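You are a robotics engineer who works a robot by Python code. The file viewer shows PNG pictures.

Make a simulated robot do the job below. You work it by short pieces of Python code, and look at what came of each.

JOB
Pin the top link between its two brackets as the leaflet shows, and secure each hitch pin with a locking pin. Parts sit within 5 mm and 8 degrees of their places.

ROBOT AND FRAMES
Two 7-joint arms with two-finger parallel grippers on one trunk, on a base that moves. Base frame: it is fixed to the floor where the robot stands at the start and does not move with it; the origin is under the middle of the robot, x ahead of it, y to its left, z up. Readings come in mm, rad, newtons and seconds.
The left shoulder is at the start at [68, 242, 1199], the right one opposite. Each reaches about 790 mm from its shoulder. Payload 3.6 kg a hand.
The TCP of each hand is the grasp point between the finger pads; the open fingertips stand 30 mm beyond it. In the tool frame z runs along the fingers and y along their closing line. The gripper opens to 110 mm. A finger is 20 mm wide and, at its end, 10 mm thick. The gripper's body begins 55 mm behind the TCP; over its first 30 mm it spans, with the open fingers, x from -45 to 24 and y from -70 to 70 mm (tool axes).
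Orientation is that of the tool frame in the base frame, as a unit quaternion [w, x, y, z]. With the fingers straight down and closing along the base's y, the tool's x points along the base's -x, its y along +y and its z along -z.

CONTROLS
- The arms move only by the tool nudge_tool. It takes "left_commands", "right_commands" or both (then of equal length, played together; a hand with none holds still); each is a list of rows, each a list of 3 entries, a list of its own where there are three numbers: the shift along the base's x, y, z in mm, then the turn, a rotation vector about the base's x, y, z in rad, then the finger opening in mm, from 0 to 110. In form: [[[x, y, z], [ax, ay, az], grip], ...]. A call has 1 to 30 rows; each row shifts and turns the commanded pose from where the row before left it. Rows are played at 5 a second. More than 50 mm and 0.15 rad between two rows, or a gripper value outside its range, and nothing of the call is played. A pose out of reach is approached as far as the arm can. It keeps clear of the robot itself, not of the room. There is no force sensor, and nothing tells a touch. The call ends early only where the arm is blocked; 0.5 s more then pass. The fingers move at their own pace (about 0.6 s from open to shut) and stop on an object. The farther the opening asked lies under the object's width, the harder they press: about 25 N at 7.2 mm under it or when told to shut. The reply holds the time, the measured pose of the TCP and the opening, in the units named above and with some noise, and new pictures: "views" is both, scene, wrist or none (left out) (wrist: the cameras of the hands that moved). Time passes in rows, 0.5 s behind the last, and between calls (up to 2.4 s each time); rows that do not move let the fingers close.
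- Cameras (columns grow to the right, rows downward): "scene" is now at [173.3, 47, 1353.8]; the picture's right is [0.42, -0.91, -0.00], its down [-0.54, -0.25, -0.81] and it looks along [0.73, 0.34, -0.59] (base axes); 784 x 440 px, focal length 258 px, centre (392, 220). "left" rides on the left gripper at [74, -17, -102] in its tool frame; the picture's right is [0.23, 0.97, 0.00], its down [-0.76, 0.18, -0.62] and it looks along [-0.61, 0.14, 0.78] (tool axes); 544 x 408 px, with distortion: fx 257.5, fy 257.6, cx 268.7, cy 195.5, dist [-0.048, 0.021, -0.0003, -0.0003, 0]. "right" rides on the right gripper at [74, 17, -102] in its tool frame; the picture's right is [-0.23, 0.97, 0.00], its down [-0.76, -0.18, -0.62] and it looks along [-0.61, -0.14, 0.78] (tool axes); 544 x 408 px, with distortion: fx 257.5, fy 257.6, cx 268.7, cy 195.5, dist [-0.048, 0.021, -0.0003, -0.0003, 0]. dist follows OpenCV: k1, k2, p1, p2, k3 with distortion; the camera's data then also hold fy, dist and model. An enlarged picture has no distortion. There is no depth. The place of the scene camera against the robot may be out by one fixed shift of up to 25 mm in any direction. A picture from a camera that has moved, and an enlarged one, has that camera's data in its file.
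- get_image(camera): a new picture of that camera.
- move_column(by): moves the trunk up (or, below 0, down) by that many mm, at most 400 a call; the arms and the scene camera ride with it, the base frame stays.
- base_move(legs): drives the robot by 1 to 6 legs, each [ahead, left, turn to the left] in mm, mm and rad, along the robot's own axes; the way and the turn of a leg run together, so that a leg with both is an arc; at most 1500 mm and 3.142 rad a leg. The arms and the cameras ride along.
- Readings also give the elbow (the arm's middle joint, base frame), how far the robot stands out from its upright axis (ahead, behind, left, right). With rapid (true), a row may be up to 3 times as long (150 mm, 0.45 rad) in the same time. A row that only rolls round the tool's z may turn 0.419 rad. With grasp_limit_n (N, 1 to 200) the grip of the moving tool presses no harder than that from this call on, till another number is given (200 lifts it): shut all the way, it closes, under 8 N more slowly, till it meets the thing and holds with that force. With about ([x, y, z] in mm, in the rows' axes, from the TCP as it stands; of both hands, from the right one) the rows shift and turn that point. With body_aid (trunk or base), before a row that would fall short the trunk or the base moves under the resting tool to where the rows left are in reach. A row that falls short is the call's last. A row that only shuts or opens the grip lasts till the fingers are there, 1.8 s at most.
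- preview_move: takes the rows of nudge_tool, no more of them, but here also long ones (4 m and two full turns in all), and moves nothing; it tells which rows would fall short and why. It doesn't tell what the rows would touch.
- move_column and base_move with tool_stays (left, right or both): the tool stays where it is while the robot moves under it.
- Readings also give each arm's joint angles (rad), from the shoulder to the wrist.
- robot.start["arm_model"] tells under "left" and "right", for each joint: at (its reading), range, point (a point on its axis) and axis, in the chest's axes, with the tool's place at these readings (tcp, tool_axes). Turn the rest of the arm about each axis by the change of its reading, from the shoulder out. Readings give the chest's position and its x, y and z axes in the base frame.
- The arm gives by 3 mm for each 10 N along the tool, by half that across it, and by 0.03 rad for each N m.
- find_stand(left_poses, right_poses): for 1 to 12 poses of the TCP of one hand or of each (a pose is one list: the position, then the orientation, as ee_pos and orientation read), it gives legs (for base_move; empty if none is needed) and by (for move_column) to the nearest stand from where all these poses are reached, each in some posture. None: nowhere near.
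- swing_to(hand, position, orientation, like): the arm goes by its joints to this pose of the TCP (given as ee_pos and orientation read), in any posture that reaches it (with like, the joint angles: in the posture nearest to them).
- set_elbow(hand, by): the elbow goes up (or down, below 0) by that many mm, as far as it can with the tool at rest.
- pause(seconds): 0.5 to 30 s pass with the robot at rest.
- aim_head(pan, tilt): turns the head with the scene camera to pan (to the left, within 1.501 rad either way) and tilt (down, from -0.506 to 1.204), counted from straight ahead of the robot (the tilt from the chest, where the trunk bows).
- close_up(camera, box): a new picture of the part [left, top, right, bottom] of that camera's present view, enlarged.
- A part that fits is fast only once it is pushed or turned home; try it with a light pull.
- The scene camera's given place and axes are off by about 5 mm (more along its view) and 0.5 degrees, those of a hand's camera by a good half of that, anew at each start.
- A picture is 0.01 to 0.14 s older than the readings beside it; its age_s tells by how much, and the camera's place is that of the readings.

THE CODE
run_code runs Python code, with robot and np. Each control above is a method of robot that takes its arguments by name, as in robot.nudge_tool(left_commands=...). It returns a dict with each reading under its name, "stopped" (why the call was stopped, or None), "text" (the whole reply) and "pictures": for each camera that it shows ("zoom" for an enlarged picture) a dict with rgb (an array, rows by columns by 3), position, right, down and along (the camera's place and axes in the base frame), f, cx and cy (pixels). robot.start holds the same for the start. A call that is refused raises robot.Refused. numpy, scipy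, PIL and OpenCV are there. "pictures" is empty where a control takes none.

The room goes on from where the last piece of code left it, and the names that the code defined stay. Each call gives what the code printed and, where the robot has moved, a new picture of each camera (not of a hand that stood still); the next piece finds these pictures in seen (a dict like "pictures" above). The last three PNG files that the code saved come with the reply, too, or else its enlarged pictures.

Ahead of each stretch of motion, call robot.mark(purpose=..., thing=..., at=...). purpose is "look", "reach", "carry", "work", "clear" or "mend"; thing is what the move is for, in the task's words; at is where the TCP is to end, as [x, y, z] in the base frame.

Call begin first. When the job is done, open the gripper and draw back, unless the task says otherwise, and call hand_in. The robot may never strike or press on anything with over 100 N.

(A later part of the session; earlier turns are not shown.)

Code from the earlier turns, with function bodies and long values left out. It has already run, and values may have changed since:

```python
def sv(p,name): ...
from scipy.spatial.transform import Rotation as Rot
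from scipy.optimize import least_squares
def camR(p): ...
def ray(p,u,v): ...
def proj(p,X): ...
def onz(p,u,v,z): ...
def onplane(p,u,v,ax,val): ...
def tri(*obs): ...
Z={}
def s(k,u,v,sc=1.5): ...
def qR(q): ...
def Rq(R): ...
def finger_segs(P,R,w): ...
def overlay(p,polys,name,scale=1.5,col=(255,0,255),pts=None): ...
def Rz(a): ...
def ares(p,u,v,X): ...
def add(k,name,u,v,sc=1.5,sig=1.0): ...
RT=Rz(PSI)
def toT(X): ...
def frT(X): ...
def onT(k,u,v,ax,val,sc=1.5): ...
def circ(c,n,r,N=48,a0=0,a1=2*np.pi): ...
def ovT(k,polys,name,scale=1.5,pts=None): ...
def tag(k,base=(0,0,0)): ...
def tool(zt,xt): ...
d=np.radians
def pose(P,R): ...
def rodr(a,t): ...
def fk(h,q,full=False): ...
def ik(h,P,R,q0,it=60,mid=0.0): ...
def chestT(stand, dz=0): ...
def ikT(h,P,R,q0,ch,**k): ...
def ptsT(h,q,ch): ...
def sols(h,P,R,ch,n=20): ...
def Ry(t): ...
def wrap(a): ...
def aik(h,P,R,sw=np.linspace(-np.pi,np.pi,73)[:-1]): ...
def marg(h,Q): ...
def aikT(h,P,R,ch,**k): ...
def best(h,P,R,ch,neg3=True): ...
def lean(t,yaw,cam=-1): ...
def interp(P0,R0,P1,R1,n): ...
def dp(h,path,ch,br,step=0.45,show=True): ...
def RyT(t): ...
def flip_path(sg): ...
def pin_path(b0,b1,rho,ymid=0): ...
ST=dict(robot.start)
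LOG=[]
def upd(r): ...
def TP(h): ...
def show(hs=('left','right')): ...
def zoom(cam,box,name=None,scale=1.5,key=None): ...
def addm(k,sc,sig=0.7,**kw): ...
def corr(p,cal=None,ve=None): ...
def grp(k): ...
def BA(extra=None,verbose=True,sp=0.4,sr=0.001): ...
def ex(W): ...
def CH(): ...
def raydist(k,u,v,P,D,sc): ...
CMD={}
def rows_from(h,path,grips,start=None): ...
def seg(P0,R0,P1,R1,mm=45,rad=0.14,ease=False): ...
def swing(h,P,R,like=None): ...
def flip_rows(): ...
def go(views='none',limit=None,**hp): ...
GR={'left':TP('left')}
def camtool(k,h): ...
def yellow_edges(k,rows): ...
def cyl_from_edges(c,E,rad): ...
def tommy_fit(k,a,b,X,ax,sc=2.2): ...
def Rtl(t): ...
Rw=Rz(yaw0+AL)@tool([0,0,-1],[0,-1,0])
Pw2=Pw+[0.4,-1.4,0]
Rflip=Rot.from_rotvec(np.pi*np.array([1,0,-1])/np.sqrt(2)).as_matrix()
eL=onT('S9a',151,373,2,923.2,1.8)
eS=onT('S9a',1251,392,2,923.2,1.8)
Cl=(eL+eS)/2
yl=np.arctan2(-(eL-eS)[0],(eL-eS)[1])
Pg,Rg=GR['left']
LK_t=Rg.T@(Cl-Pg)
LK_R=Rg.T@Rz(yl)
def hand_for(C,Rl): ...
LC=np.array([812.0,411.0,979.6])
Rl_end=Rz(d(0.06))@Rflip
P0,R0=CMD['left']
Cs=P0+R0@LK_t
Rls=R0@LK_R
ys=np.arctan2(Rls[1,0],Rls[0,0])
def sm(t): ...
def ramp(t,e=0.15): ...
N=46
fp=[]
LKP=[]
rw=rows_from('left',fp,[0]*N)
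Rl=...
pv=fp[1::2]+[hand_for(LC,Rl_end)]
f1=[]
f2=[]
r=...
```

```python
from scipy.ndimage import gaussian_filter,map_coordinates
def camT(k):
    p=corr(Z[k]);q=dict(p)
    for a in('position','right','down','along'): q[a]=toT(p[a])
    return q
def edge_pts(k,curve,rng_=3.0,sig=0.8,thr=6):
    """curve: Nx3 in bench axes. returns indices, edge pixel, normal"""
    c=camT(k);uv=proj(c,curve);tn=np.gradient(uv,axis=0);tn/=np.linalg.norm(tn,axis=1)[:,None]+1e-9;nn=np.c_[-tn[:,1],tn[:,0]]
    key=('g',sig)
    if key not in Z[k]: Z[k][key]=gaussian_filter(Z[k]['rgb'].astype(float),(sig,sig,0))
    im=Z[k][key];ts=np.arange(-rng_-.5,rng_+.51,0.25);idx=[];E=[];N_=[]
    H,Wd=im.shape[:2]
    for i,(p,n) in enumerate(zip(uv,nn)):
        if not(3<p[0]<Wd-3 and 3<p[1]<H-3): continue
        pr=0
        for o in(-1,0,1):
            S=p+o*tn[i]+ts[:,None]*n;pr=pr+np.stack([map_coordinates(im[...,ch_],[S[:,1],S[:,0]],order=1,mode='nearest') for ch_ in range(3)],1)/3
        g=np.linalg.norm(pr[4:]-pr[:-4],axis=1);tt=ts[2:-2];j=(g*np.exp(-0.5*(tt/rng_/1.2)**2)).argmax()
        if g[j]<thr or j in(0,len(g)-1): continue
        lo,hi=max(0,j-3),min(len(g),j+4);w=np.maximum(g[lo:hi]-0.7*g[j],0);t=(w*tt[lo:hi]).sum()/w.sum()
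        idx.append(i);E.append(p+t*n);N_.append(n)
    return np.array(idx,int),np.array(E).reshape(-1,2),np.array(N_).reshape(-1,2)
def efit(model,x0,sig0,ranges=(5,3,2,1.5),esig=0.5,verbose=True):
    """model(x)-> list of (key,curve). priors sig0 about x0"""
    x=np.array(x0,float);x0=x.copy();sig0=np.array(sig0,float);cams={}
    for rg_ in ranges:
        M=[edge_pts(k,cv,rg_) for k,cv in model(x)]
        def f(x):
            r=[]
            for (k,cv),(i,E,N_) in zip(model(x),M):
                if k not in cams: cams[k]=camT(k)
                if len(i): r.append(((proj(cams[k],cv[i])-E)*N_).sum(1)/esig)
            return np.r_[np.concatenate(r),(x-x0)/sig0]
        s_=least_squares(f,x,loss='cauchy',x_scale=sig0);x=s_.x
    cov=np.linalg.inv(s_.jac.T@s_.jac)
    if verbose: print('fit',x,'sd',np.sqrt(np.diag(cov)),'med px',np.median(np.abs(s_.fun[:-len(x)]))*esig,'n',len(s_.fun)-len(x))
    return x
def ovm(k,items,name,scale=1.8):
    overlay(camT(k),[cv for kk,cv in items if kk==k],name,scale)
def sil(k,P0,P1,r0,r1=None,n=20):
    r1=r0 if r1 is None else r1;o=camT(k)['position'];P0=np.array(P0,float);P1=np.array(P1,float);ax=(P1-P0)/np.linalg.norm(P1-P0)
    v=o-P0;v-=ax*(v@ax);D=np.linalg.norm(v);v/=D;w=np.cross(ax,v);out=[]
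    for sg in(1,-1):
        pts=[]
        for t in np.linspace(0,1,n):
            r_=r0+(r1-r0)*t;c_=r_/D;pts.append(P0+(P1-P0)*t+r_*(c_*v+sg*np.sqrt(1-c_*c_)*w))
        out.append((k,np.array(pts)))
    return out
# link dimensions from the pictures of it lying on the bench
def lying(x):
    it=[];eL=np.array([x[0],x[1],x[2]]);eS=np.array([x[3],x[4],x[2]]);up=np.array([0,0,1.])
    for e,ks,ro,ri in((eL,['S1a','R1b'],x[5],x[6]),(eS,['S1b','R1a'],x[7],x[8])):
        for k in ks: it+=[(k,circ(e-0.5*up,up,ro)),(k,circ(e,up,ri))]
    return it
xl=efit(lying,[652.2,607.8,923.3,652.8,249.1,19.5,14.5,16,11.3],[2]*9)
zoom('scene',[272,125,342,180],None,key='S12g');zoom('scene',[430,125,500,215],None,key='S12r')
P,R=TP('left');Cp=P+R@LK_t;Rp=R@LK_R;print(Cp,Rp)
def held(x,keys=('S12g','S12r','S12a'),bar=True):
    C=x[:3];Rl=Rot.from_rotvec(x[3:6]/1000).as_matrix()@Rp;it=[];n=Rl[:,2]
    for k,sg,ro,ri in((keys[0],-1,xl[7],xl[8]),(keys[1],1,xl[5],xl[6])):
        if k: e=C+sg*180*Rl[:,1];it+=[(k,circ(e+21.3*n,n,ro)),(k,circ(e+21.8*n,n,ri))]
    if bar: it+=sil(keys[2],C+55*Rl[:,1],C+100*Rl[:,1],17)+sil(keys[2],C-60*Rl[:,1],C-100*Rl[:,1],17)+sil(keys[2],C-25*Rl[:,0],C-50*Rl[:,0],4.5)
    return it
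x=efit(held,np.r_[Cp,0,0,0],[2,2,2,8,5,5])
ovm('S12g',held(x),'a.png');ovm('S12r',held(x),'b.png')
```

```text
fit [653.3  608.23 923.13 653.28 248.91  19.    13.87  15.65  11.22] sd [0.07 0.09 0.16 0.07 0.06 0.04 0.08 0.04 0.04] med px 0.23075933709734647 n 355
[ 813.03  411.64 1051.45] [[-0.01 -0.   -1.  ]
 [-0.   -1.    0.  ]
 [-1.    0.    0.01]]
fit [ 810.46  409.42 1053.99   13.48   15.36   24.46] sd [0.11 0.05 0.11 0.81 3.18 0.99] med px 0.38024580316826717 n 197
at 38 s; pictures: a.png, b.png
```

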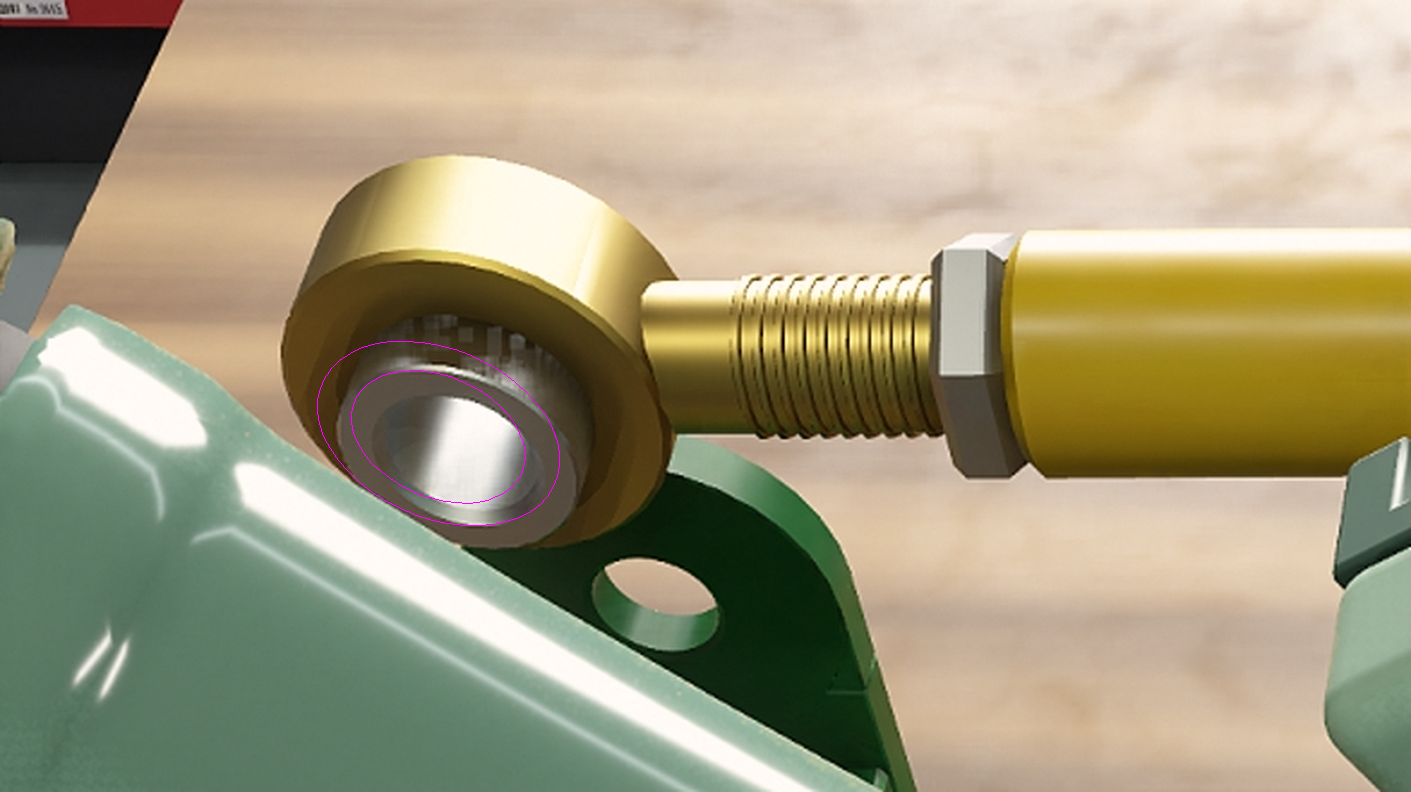

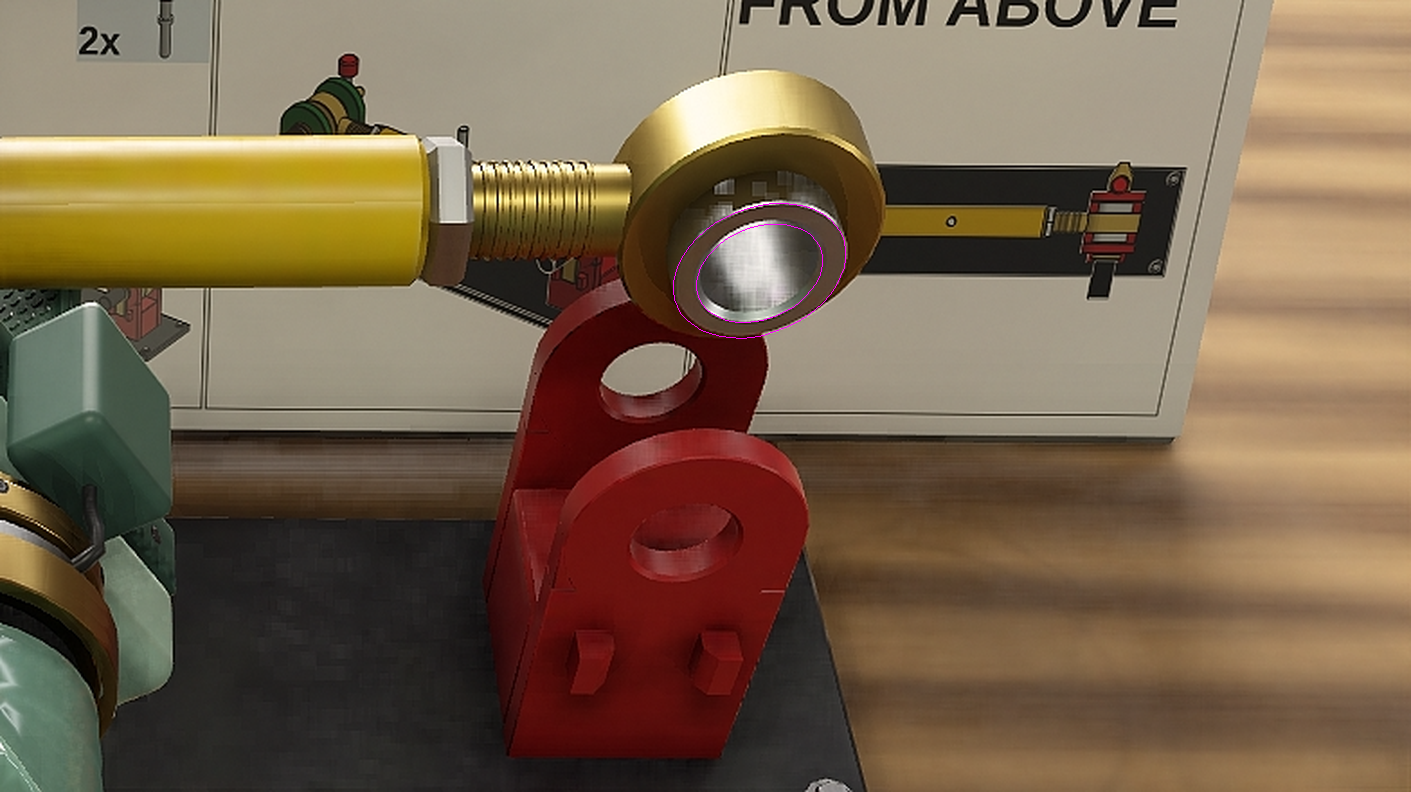

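```python
A_=np.array([1.,0,0])
def brk(x,kr,kg):
    it=[]
    for ks,b,a,r_ in((kr,x[0],x[2],x[6]),(kg,x[1],x[3],x[7])):
        for k in ks:
            it+=[(k,circ([a,b,x[4]],A_,r_)),(k,circ([a+x[5],b,x[4]],A_,r_)),(k,circ([a+x[5]+x[8],b,x[4]],A_,x[9],24,d(50),d(130)))]
    return it
def brk2(x,kr,kg): return brk(x,kr,kg)
xb=efit(lambda x:brk(x,['S1b','R1a','S0r'],['S1a','R1b','S0a']),[231,591,778.6,778.2,979.7,57.3,14.2,10.8,10,30],[1.5]*10,ranges=(3,2,1.5))
ovm('S12r',brk(xb,['S12r'],[]),'c.png');ovm('S1a',brk(xb,[],['S1a']),'d.png')
def f(x):
    C=x[:3];Rl=Rot.from_rotvec(x[3:6]/1000).as_matrix()@Rp;n=Rl[:,2]
    return np.r_[(proj(camT('S12g'),C-180*Rl[:,1]+21.6*n)[0]-np.array([458,459])/1.8)/2,(proj(camT('S12r'),C+180*Rl[:,1]+21.6*n)[0]-np.array([761,270])/1.8)/1,(proj(camT('S12a'),C-55*Rl[:,0])[0]-np.array([700,149])/1.8)/1,(x[:3]-Cp)/2,x[3:]/8]
x=least_squares(f,np.r_[Cp,0,0,0]).x;print(x)
x=efit(held,x,[2,2,2,8,8,8],ranges=(3,2,1.5))
ovm('S12g',held(x)+brk(xb,[],['S12g']),'a.png');ovm('S12a',held(x,('S12a',)*3),'b.png');ovm('S12r',held(x)+brk(xb,['S12r'],[]),'c.png')
Rl=Rot.from_rotvec(x[3:6]/1000).as_matrix()@Rp;print(x[:3]+180*Rl[:,1],x[:3]-180*Rl[:,1],np.round(Rl,4).tolist())
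```

```text
fit [231.54 591.05 778.05 778.68 979.87  56.99  13.92   9.79   9.3   29.66] sd [0.04 0.07 0.08 0.08 0.08 0.07 0.04 0.04 0.16 0.1 ] med px 0.28900884252807857 n 591
[ 811.9   409.03 1051.61   -6.36   -0.16   15.2 ]
fit [ 811.75  408.92 1051.63   -2.35    7.58   22.08] sd [0.09 0.05 0.09 0.73 2.54 0.89] med px 0.38895580320782996 n 275
[ 814.96  228.95 1052.44] [ 808.55  588.89 1050.81] [[-0.0162, 0.0178, -0.9997], [-0.0048, -0.9998, -0.0177], [-0.9999, 0.0045, 0.0163]]
at 38 s; pictures: a.png, b.png, c.png
```

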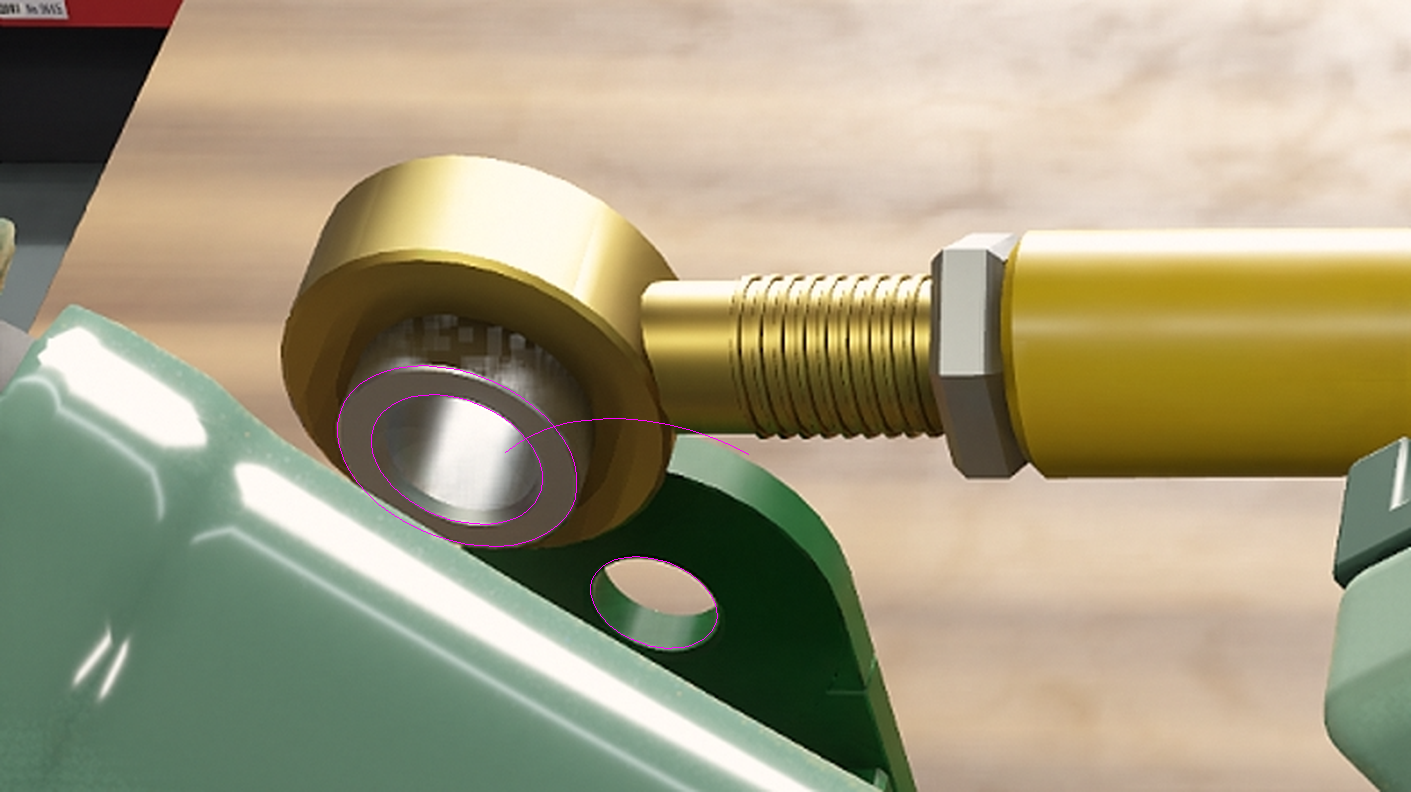

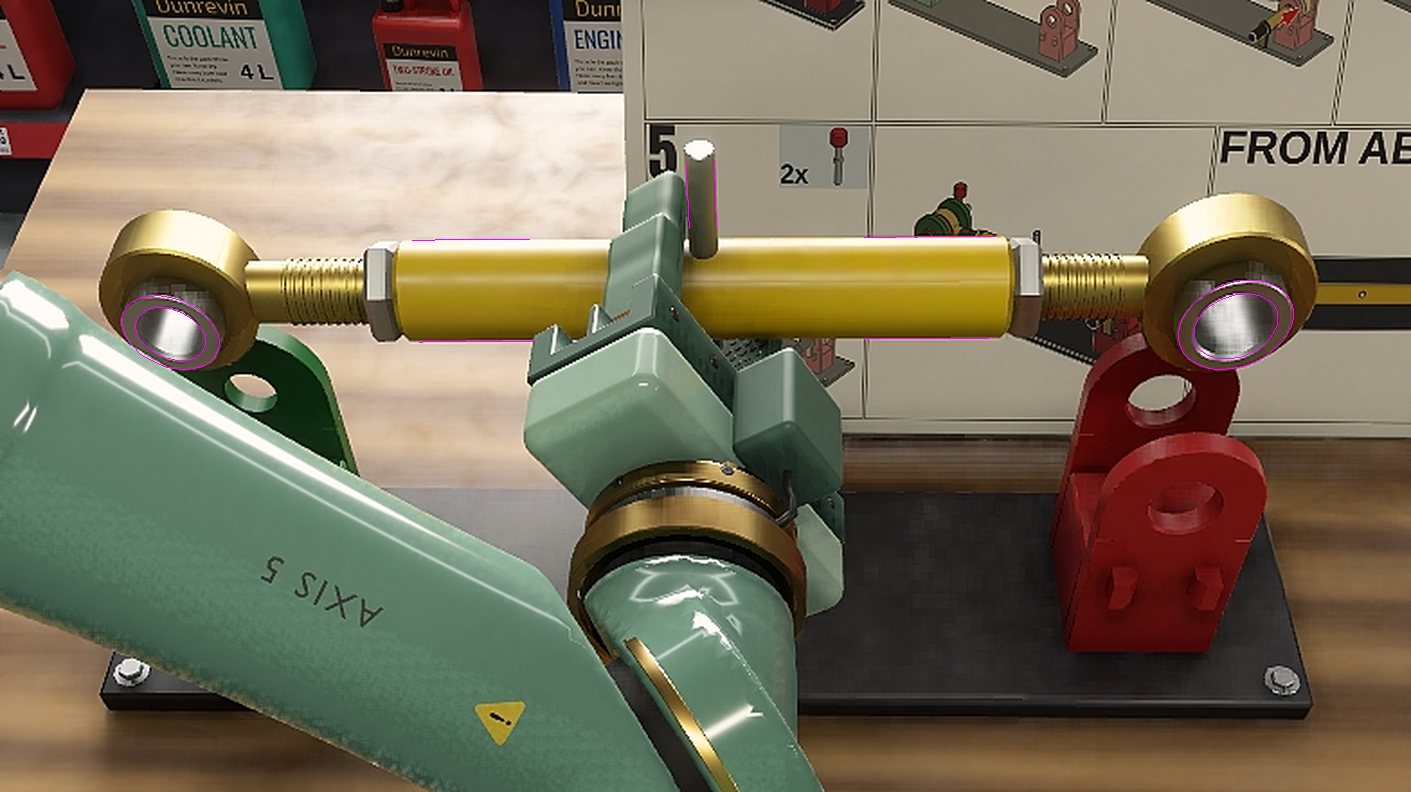

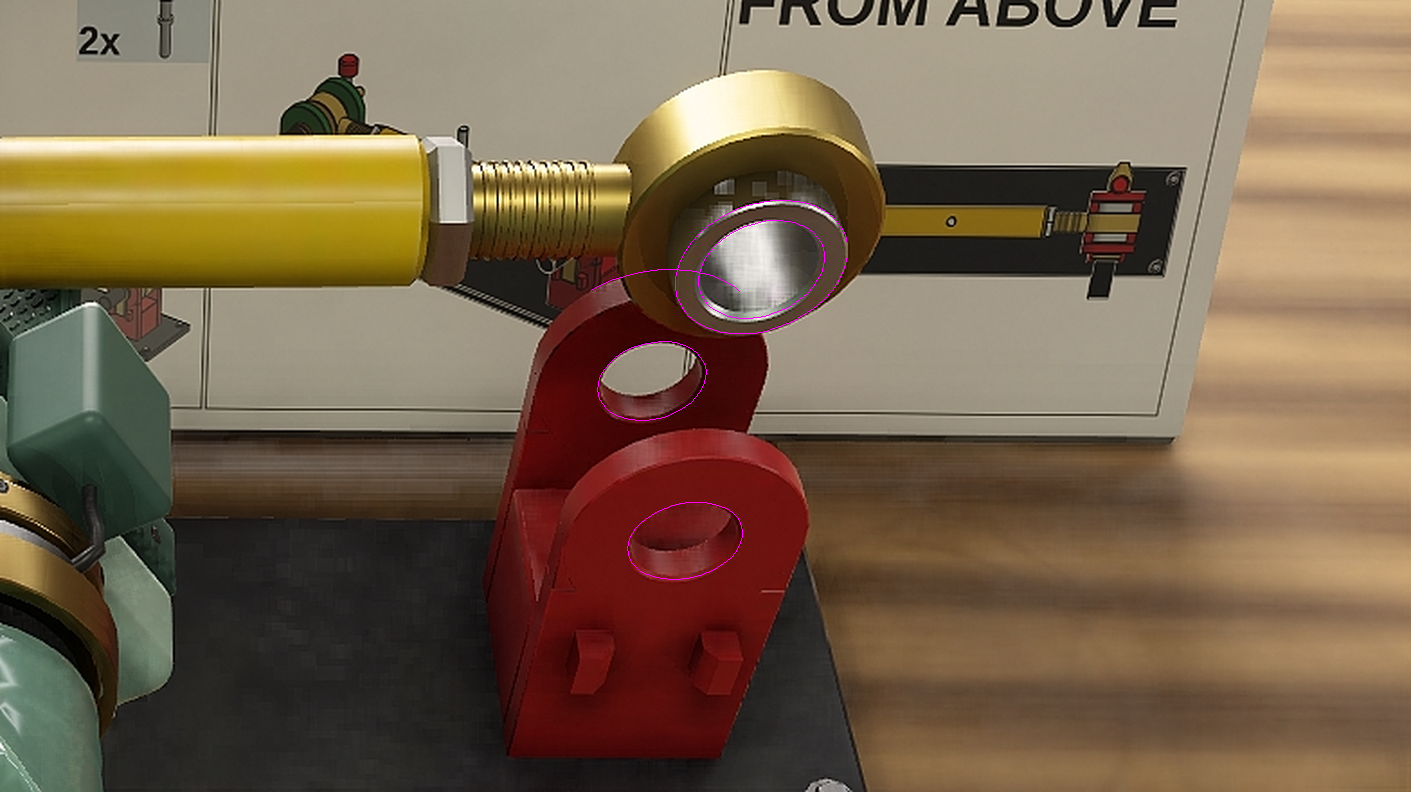

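```python
def toolT(k,h): P,R=Z[k]['tool'][h];return toT(P),RT.T@R
def inhand(k):
    P,R=toolT(k,'left')
    def m(x):
        C=P+R@x[:3];Rl=R@Rot.from_rotvec(x[3:6]/1000).as_matrix()@LK_R
        a=sil(k,C-8*Rl[:,1],C-85*Rl[:,1],17,n=40)
        return a+sil(k,C+30*Rl[:,0],C+52*Rl[:,0],4.5)+[(k,circ(C+17*Rl[:,0],Rl[:,0],4.5,12))][:0]
    x=efit(m,[0,0,12,0,0,0],[2,2,2,30,30,30],ranges=(8,5,3,2));return x,m
for k in('L9a','L10a','L11a','L12a'):
    xx,m=inhand(k);print(k,'in link axes mrad',LK_R.T@xx[3:])
ovm('L12a',m(xx),'a.png',2.2)
```

```text
fit [  0.88  -1.71  10.3  -68.29 -32.49  -8.83] sd [0.19 0.13 0.27 9.75 6.93 3.1 ] med px 0.10615610047898126 n 90
L9a in link axes mrad [-8.32 75.16  8.93]
fit [ -0.68  -2.89   9.8  -67.58 -18.66  -6.06] sd [0.17 0.12 0.29 7.68 6.16 3.16] med px 0.14878588043767538 n 92
L10a in link axes mrad [-19.71  67.27   6.17]
fit [  1.14  -0.49  10.55 -11.3   12.56  -1.14] sd [0.15 0.1  0.23 8.01 4.91 2.72] med px 0.0735340710648884 n 81
L11a in link axes mrad [-16.63   3.     1.17]
fit [-0.35 -1.32 11.56 38.32  7.77 20.53] sd [0.13 0.11 0.23 7.76 4.4  3.24] med px 0.06975998006931347 n 92
L12a in link axes mrad [ 13.54 -36.65 -20.59]
at 38 s; pictures: a.png
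```

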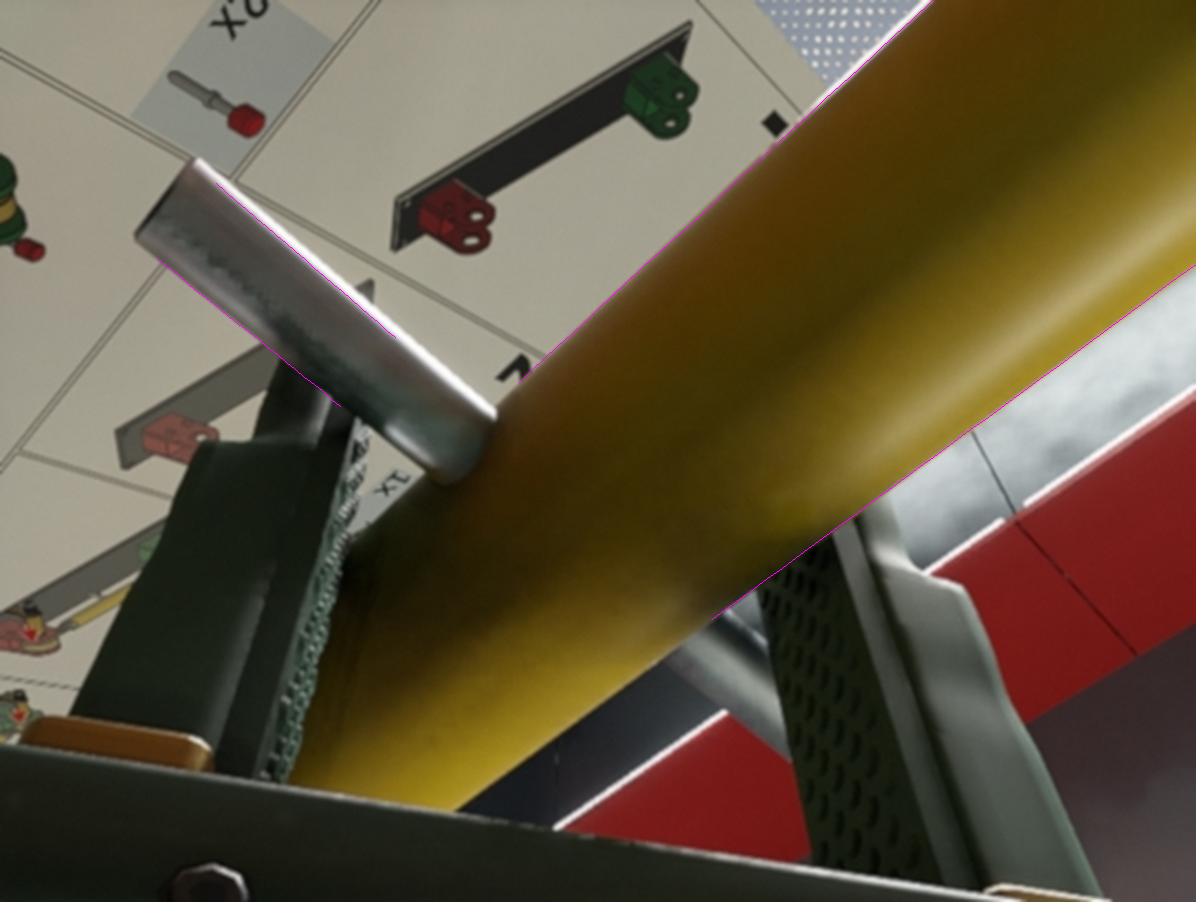

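```python
X,e=tri((corr(Z['R10a']),578/2.2,609/2.2),(corr(Z['S10a']),1270/1.8,356/1.8));X=toT(X);print(X,e)
for z in (936,939,942,945): Y=onT('S10a',135,342,2,z,1.8);print(Y,np.linalg.norm(Y-X))
P,R=toolT('S10a','left');Cq=P+R@LK_t;Rq_=R@LK_R;print(Cq+180*Rq_[:,1]+21.7*Rq_[:,2],Cq-180*Rq_[:,1]+21.7*Rq_[:,2])
# tool pose from the camera's given pose versus the readings
for k in('L3a','L4a','L5a','L6a','L7a','L8a','L9a','L10a','L11a','L12a'):
    p=Z[k];P,R=p['tool']['left'];print(k,R.T@(p['position']-P),1000*Rot.from_matrix((R.T@camR(p).T)@(Z['L3a']['tool']['left'][1].T@camR(Z['L3a']).T).T).as_rotvec())
zoom('right',[0,20,150,180],'a.png',2.2,key='R12a');
```

```text
[652.78 247.5  945.92] [0.76 0.76]
[661.22 609.92 936.  ] 362.6477503965576
[659.44 608.46 939.  ] 361.0807885944517
[657.65 607.   942.  ] 359.54680283466524
[655.87 605.54 945.  ] 358.04621695753116
[659.2  606.03 942.21] [653.01 246.09 943.39]
L3a [  73.37  -17.31 -102.3 ] [0. 0. 0.]
L4a [  72.34  -18.08 -103.4 ] [-0.95  1.59  1.16]
L5a [  72.44  -18.04 -103.3 ] [-0.88  1.23  1.48]
L6a [  72.48  -18.49 -104.93] [-0.22  1.09 -0.28]
L7a [  72.9   -17.37 -101.92] [0.76 1.59 1.61]
L8a [  74.83  -18.11 -102.18] [0.56 3.76 1.  ]
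L9a [  75.68  -17.16 -102.85] [-1.39 -0.85 -1.04]
L10a [  74.13  -18.27 -104.  ] [-1.73  0.21  2.3 ]
L11a [  73.6   -17.03 -102.67] [-0.94 -0.98  1.12]
L12a [  73.07  -17.21 -102.72] [-0.39  1.85  0.03]
at 38 s; pictures: a.png
```

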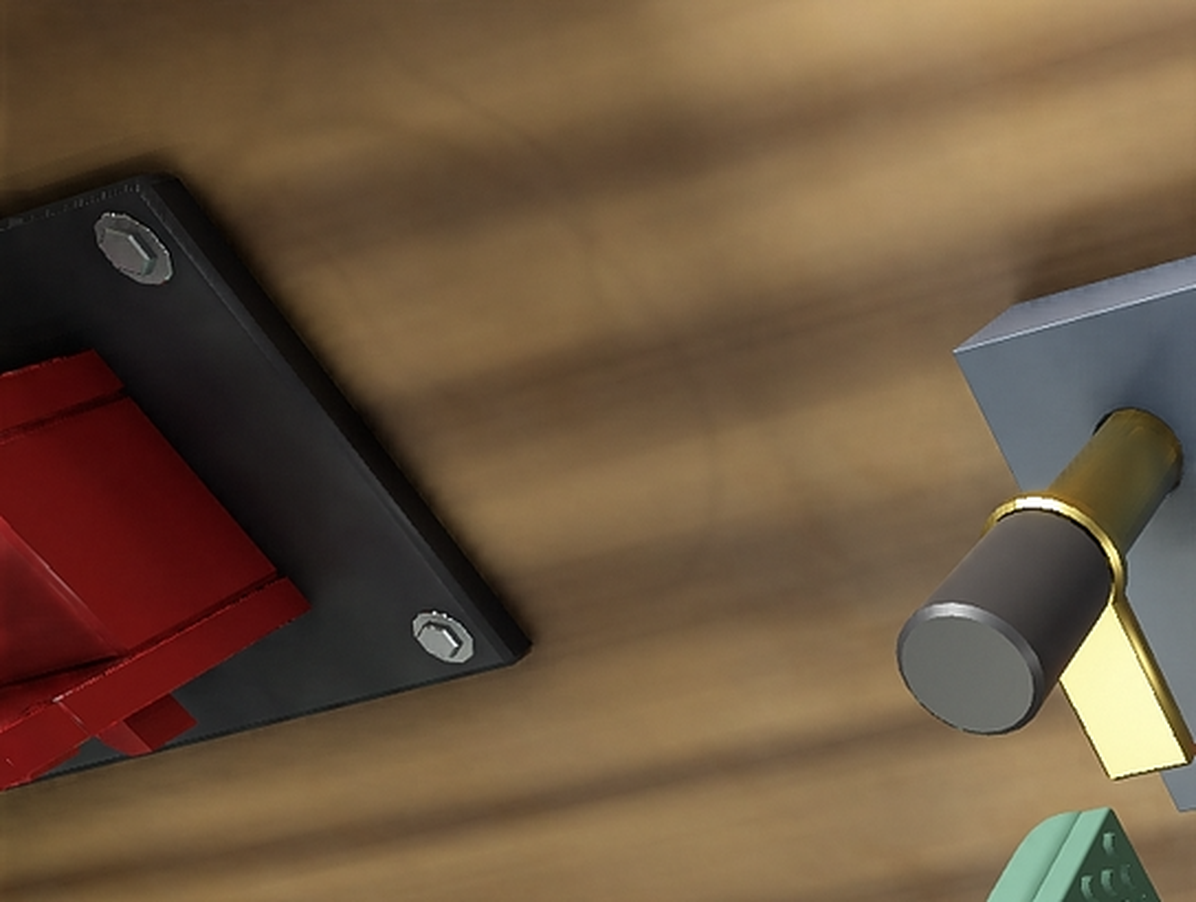

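```python
for r_ in LOG[-12:]:
    if 'left_joint angles' in r_:
        p,rr=fk('left',r_['left_joint angles']);print(toT(np.array(r_['chest axes']).T@p+r_['chest position']-r_['left_ee_pos']))
LC=np.array([811.8,411.2,979.9]);Rl_end=Rflip.copy()
def link_move(Cm,Rm,Ct,Rt):
    """command that takes the measured link pose to the target"""
    P0,R0=CMD['left'];dR=Rt@Rm.T;return np.array(Ct)+dR@(P0-Cm),dR@R0
Cm,Rm=x[:3].copy(),Rl.copy()
Rt=Rot.from_rotvec([0.001,0.002,0.001]).as_matrix()@Rl_end
P1,R1=link_move(Cm,Rm,LC+[0,0,52],Rt)
r=go(left=(interp(*CMD['left'],P1,R1,3),0));show(['left'])
def measure_link(n,C,R,sig=[2,2,2,6,6,6]):
    global Rp
    Rp=R;c=camT('S12a');c0=dict(c);c0.update(f=258.3,cx=392,cy=220)
    ug=proj(c0,[800,591,C[2]])[0];ur=proj(c0,[800,231,C[2]])[0]
    ks=(f'S{n}g',f'S{n}r',f'S{n}a')
    zoom('scene',[ug[0]-50,ug[1]-30,ug[0]+60,ug[1]+35],key=ks[0]);zoom('scene',[ur[0]-60,ur[1]-30,ur[0]+50,ur[1]+40],key=ks[1]);zoom('scene',[262,100,500,235],key=ks[2])
    x=efit(lambda x:held(x,ks),np.r_[C,0,0,0],sig,ranges=(7,5,3,2,1.5))
    Rl=Rot.from_rotvec(x[3:6]/1000).as_matrix()@Rp
    print('large',x[:3]+180*Rl[:,1],'small',x[:3]-180*Rl[:,1],'rot',1000*Rot.from_matrix(Rl@Rl_end.T).as_rotvec())
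    it=held(x,ks)+brk(xb,[ks[1]],[ks[0]]);ovm(ks[0],it,'a.png');ovm(ks[1],it,'b.png')
    return x[:3].copy(),Rl
Cm,Rm=measure_link(13,LC+[0,0,52],Rt)
```

```text
[-0.14 -0.6  -0.  ]
[ 0.17 -0.29 -0.41]
[ 0.21 -2.06  0.97]
[-0.68 -1.12 -0.56]
[-0.73 -1.2   0.68]
[-0.53 -1.66  0.11]
[-0.12 -0.49  1.01]
[-0.15 -0.62  1.01]
[-0.15 -0.62  1.01]
[-0.92 -0.42  0.28]
[-1.62 -0.69 -0.03]
[-1.55 -1.53 -0.21]
left err [ 0.01  0.21 -1.06] rot mrad [-2.36  9.68 -3.87]
t 39.9 base [246.2  391.69] 0.15 chest [ 276.87  391.28 1281.2 ] tilt [0.0763, 0.0176, 0.9969]
left [ 800.15  412.38 1032.8 ] x [0.021, 0.852, -0.524] z [1.0, -0.021, 0.006] grip 50.6 q [ 1.49  0.1  -2.23  1.62  0.45 -1.99  1.86] elbow [ 597.61  640.31 1214.8 ]
fit [ 810.19  411.8  1032.02    1.55    0.89    1.98] sd [0.1  0.06 0.09 0.92 2.39 1.06] med px 0.44765913761865783 n 276
large [ 810.72  231.81 1031.56] small [ 809.65  591.8  1032.48] rot [2.55 2.89 2.99]
at 40 s; pictures: scene, left, a.png, b.png
```

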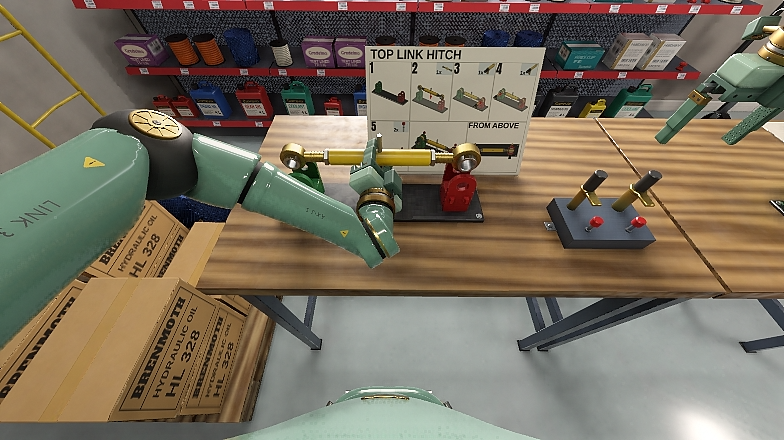

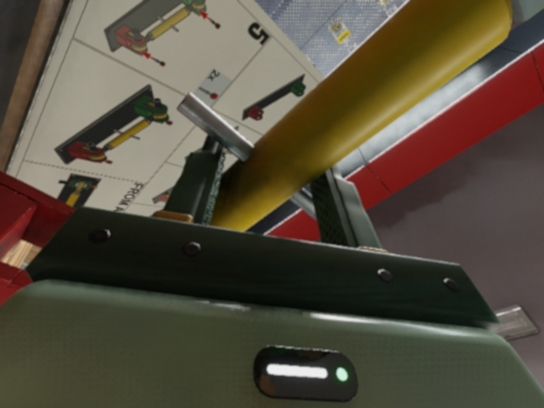

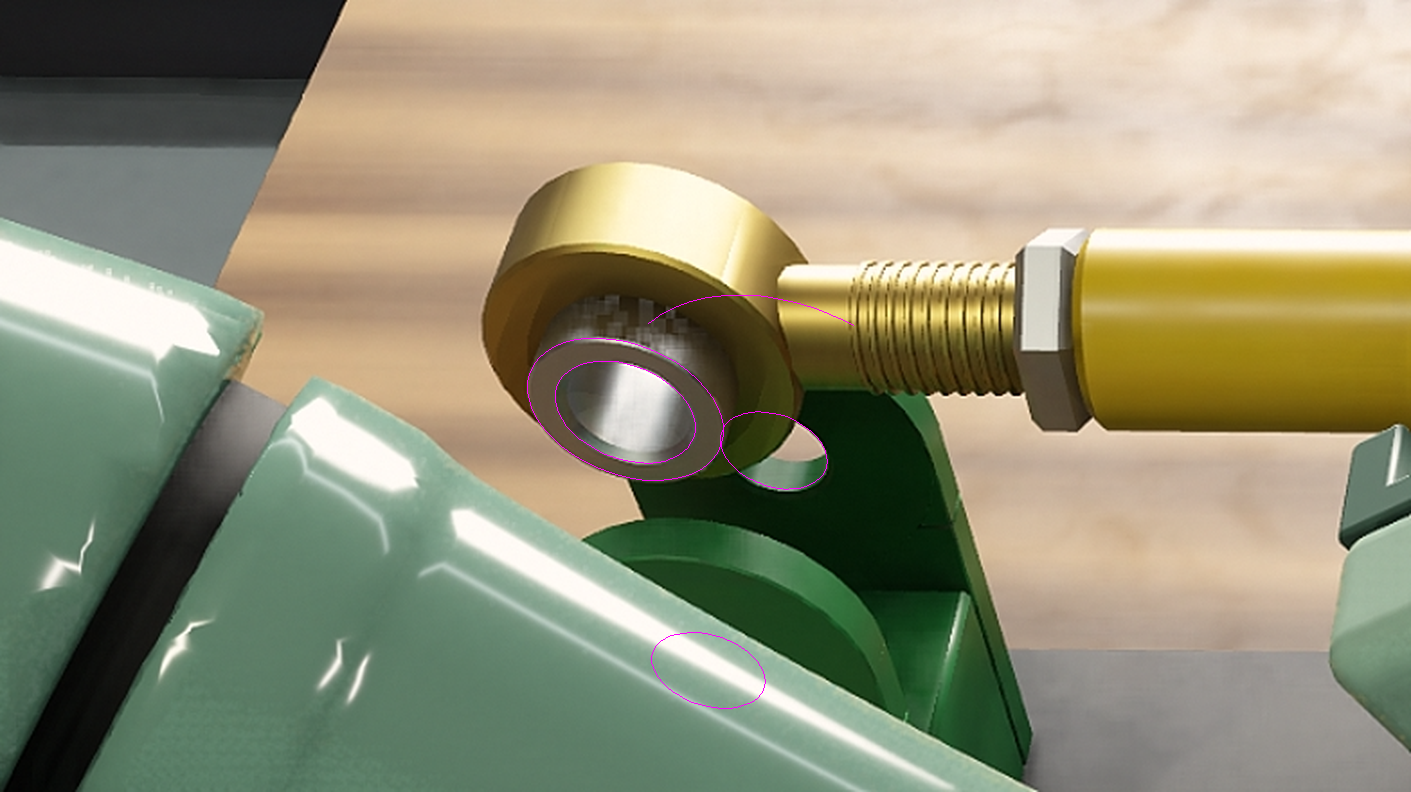

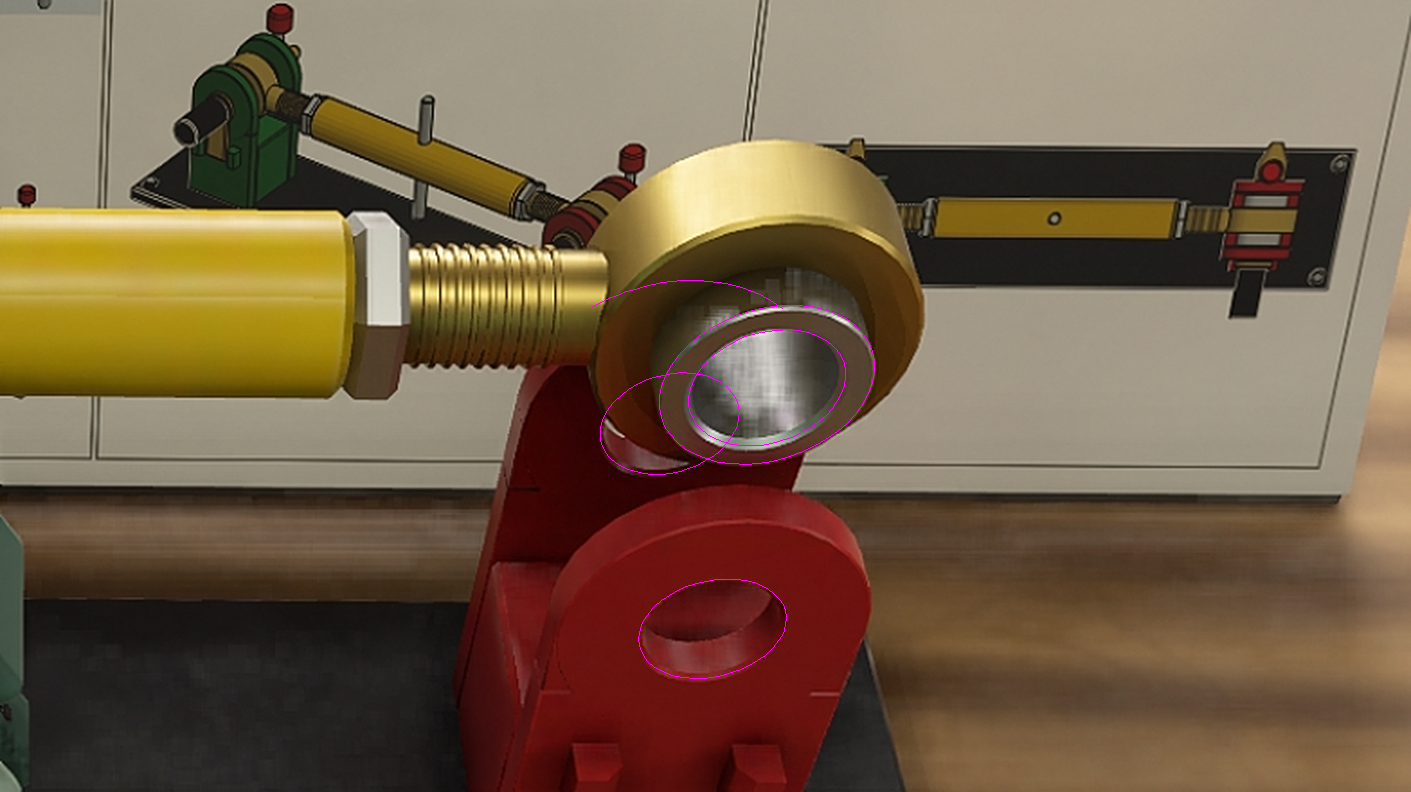

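```python
HL=179.7
def held(x,keys,bar=True):
    C=x[:3];Rl=Rot.from_rotvec(x[3:6]/1000).as_matrix()@Rp;it=[];n=Rl[:,2]
    for k,sg,ro,ri in((keys[0],-1,xl[7],xl[8]),(keys[1],1,xl[5],xl[6])):
        if k: e=C+sg*HL*Rl[:,1];it+=[(k,circ(e+21.3*n,n,ro)),(k,circ(e+21.8*n,n,ri))]
    if bar: it+=sil(keys[2],C+55*Rl[:,1],C+100*Rl[:,1],17)+sil(keys[2],C-60*Rl[:,1],C-100*Rl[:,1],17)+sil(keys[2],C-25*Rl[:,0],C-50*Rl[:,0],4.5)
    return it
# eye disc dimensions from this clear view
Rp=Rm;ks=('S13g','S13r','S13a')
x=efit(lambda x:held(x,ks),np.r_[Cm,0,0,0],[2,2,2,6,6,6],ranges=(3,2,1.5));Cm=x[:3].copy();Rm=Rot.from_rotvec(x[3:]/1000).as_matrix()@Rp
def discs(C,Rl,y,ks,full=False):
    it=[];n=Rl[:,2]
    for k,sg,R_ in((ks[0],-1,y[0]),(ks[1],1,y[1])):
        if k:
            e=C+sg*HL*Rl[:,1];it+=[(k,circ(e-y[2]*n,-n,R_,30,d(40),d(140))),(k,circ(e+y[3]*n,-n,R_,30,d(40),d(140)))]
    return it
yd=efit(lambda y:discs(Cm,Rm,y,ks),[25.7,29.7,11,11],[1,1,2,2],ranges=(6,4,2,1.5))
P1,R1=link_move(Cm,Rm,LC+[0,0,51],Rl_end)
r=go(left=([(P1,R1)]+[(P1-[0,0,z_],R1) for z_ in(2,5,9,13,17)],0));show(['left'])
Cm,Rm=measure_link(14,LC+[0,0,34],Rl_end)
```

```text
fit [ 809.53  411.76 1032.57    0.01    1.44   -0.13] sd [0.09 0.06 0.09 0.85 2.37 0.97] med px 0.4140308613408369 n 275
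fit [25.66 29.43 10.94 11.83] sd [0.08 0.09 0.12 0.1 ] med px 0.170002887093254 n 109
left err [-0.43 -1.63  9.85] rot mrad [-10.42 -41.88   7.82]
t 41.4 base [246.2  391.69] 0.15 chest [ 273.46  392.06 1281.8 ] tilt [0.0734, 0.017, 0.9972]
left [ 801.97  410.01 1025.  ] x [0.043, 0.846, -0.531] z [0.998, -0.011, 0.062] grip 50.6 q [ 1.42  0.09 -2.21  1.54  0.37 -2.    1.86] elbow [ 593.01  637.67 1192.7 ]
fit [ 812.07  411.2  1007.81   17.57  218.18   17.07] sd [0.18 0.06 0.17 1.1  5.01 1.58] med px 0.4380491004033679 n 154
large [ 814.77  231.25 1004.34] small [ 809.37  591.14 1011.28] rot [ 17.57 218.18  17.07]
at 41 s; pictures: scene, left, a.png, b.png
```

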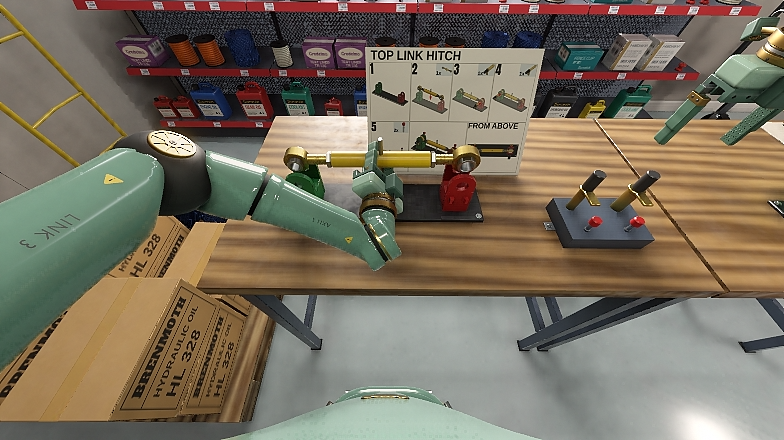

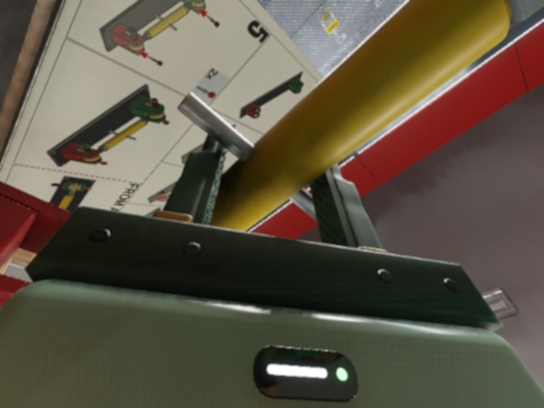

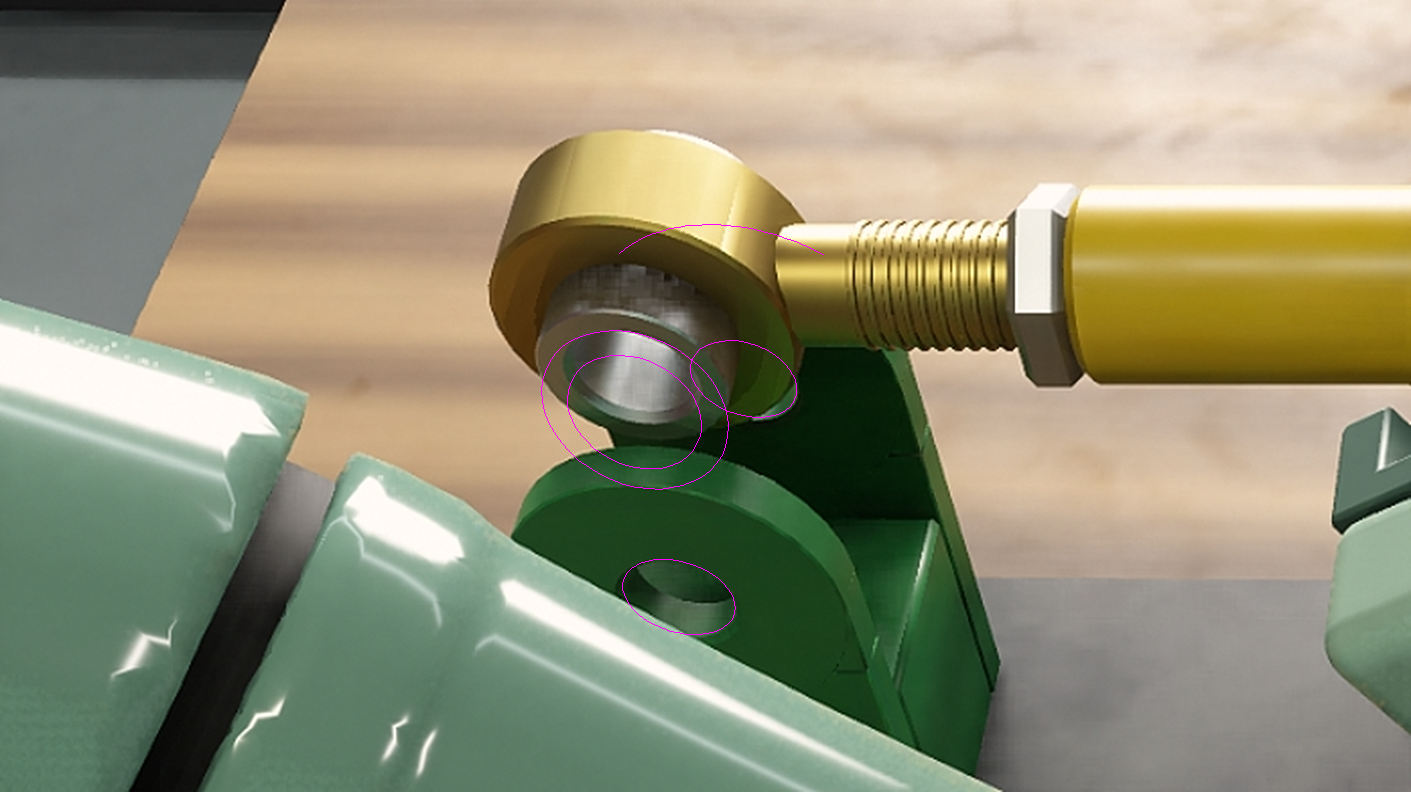

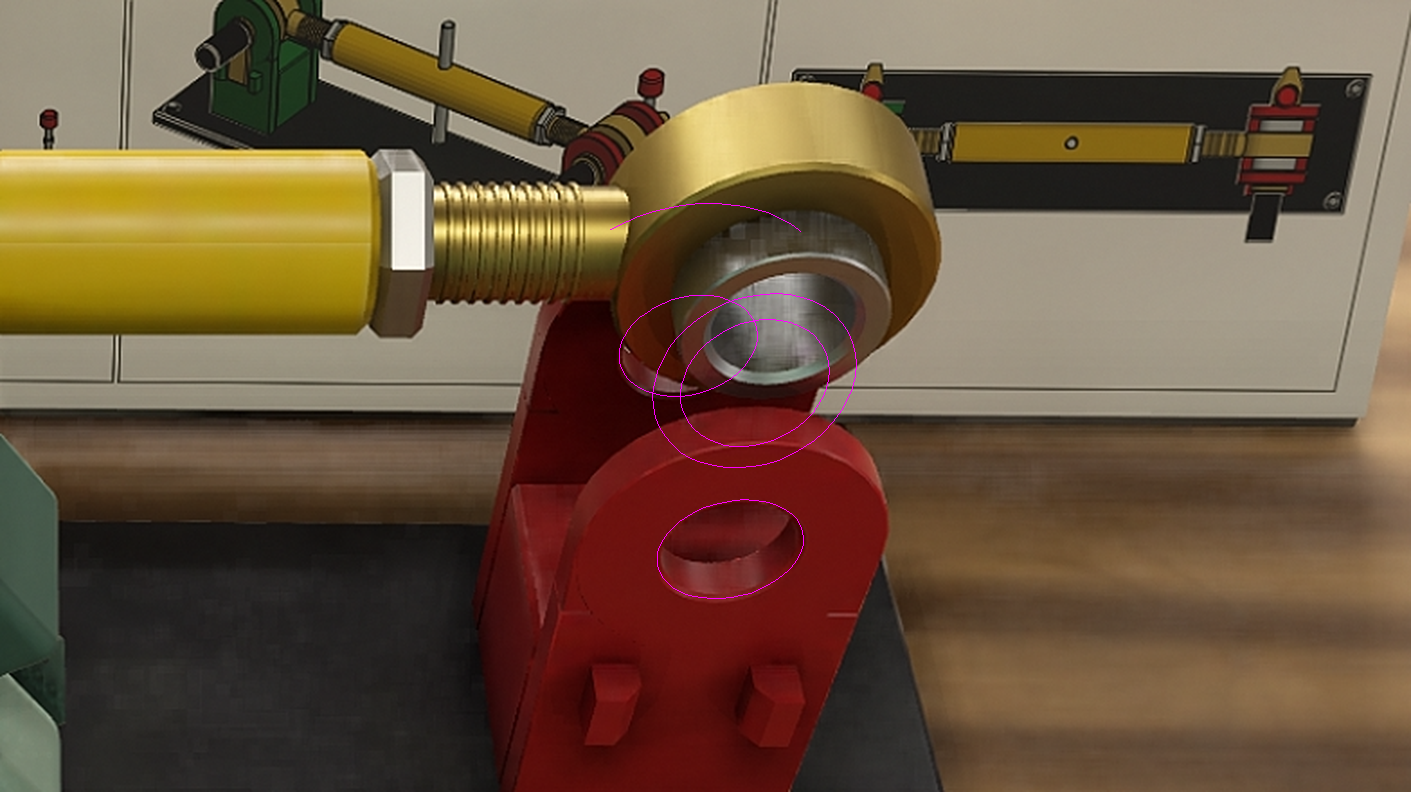

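```python
ks=('S14g','S14r','S14a');zoom('scene',[350,125,410,175],None,key='S14t')
Rp=Rot.from_rotvec([-0.008,-0.07,0.011]).as_matrix()@Rl_end
def f(x):
    C=x[:3];Rl=Rot.from_rotvec(x[3:6]/1000).as_matrix()@Rp;n=Rl[:,2]
    return np.r_[(proj(camT(ks[0]),C-HL*Rl[:,1]+21.6*n)[0]-np.array([630,377])/1.8),(proj(camT(ks[1]),C+HL*Rl[:,1]+21.6*n)[0]-np.array([787,327])/1.8),(x[:3]-[811.4,409.6,1025])/2,x[3:]/[8,20,8]]
x=least_squares(f,np.r_[811,410,1024,0,0,0]).x;print(x)
def full(x):
    Rl=Rot.from_rotvec(x[3:6]/1000).as_matrix()@Rp
    return held(x,ks)+discs(x[:3],Rl,yd,ks)+[('S14t',circ(x[:3]-55*Rl[:,0],Rl[:,0],4.2,24))]
x=efit(full,x,[2,2,2,8,30,8],ranges=(4,3,2,1.5))
Cm=x[:3].copy();Rm=Rot.from_rotvec(x[3:]/1000).as_matrix()@Rp
print('large',Cm+HL*Rm[:,1],'small',Cm-HL*Rm[:,1],'rot',1000*Rot.from_matrix(Rm@Rl_end.T).as_rotvec())
def cheeks(y,kr,kg):
    it=[]
    for kk,b,da in((kr,xb[0],0),(kg,xb[1],y[5])):
        for k in kk:
            for a in y[:4]: it.append((k,circ([a+da,b,xb[4]],A_,y[4],24,d(55),d(125))))
    return it
yc=efit(lambda y:cheeks(y,['S1b','R1a','S0r'],['S1a','R1b']),[778.2,788.2,835.2,845,29.7,0],[1]*6,ranges=(4,3,2,1.5))
ovm('R1a',cheeks(yc,['R1a'],[]),'c.png',2.2)
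ovm(ks[0],full(x)+cheeks(yc,[],[ks[0]]),'a.png');ovm(ks[1],full(x)+cheeks(yc,[ks[1]],[]),'b.png')
```

```text
[ 811.19  409.28 1026.29    3.59    2.88   -3.12]
fit [ 811.87  409.71 1025.63   -0.63    7.25   -8.6 ] sd [0.07 0.04 0.06 0.47 1.43 0.59] med px 0.36629548226675435 n 417
large [ 812.26  230.02 1027.24] small [ 811.48  589.4  1024.02] rot [ -8.89 -62.71   2.45]
fit [778.25 787.91 835.1  844.63  29.48  -0.12] sd [0.07 0.07 0.09 0.09 0.05 0.06] med px 0.2419364645777852 n 450
at 41 s; pictures: c.png, a.png, b.png
```

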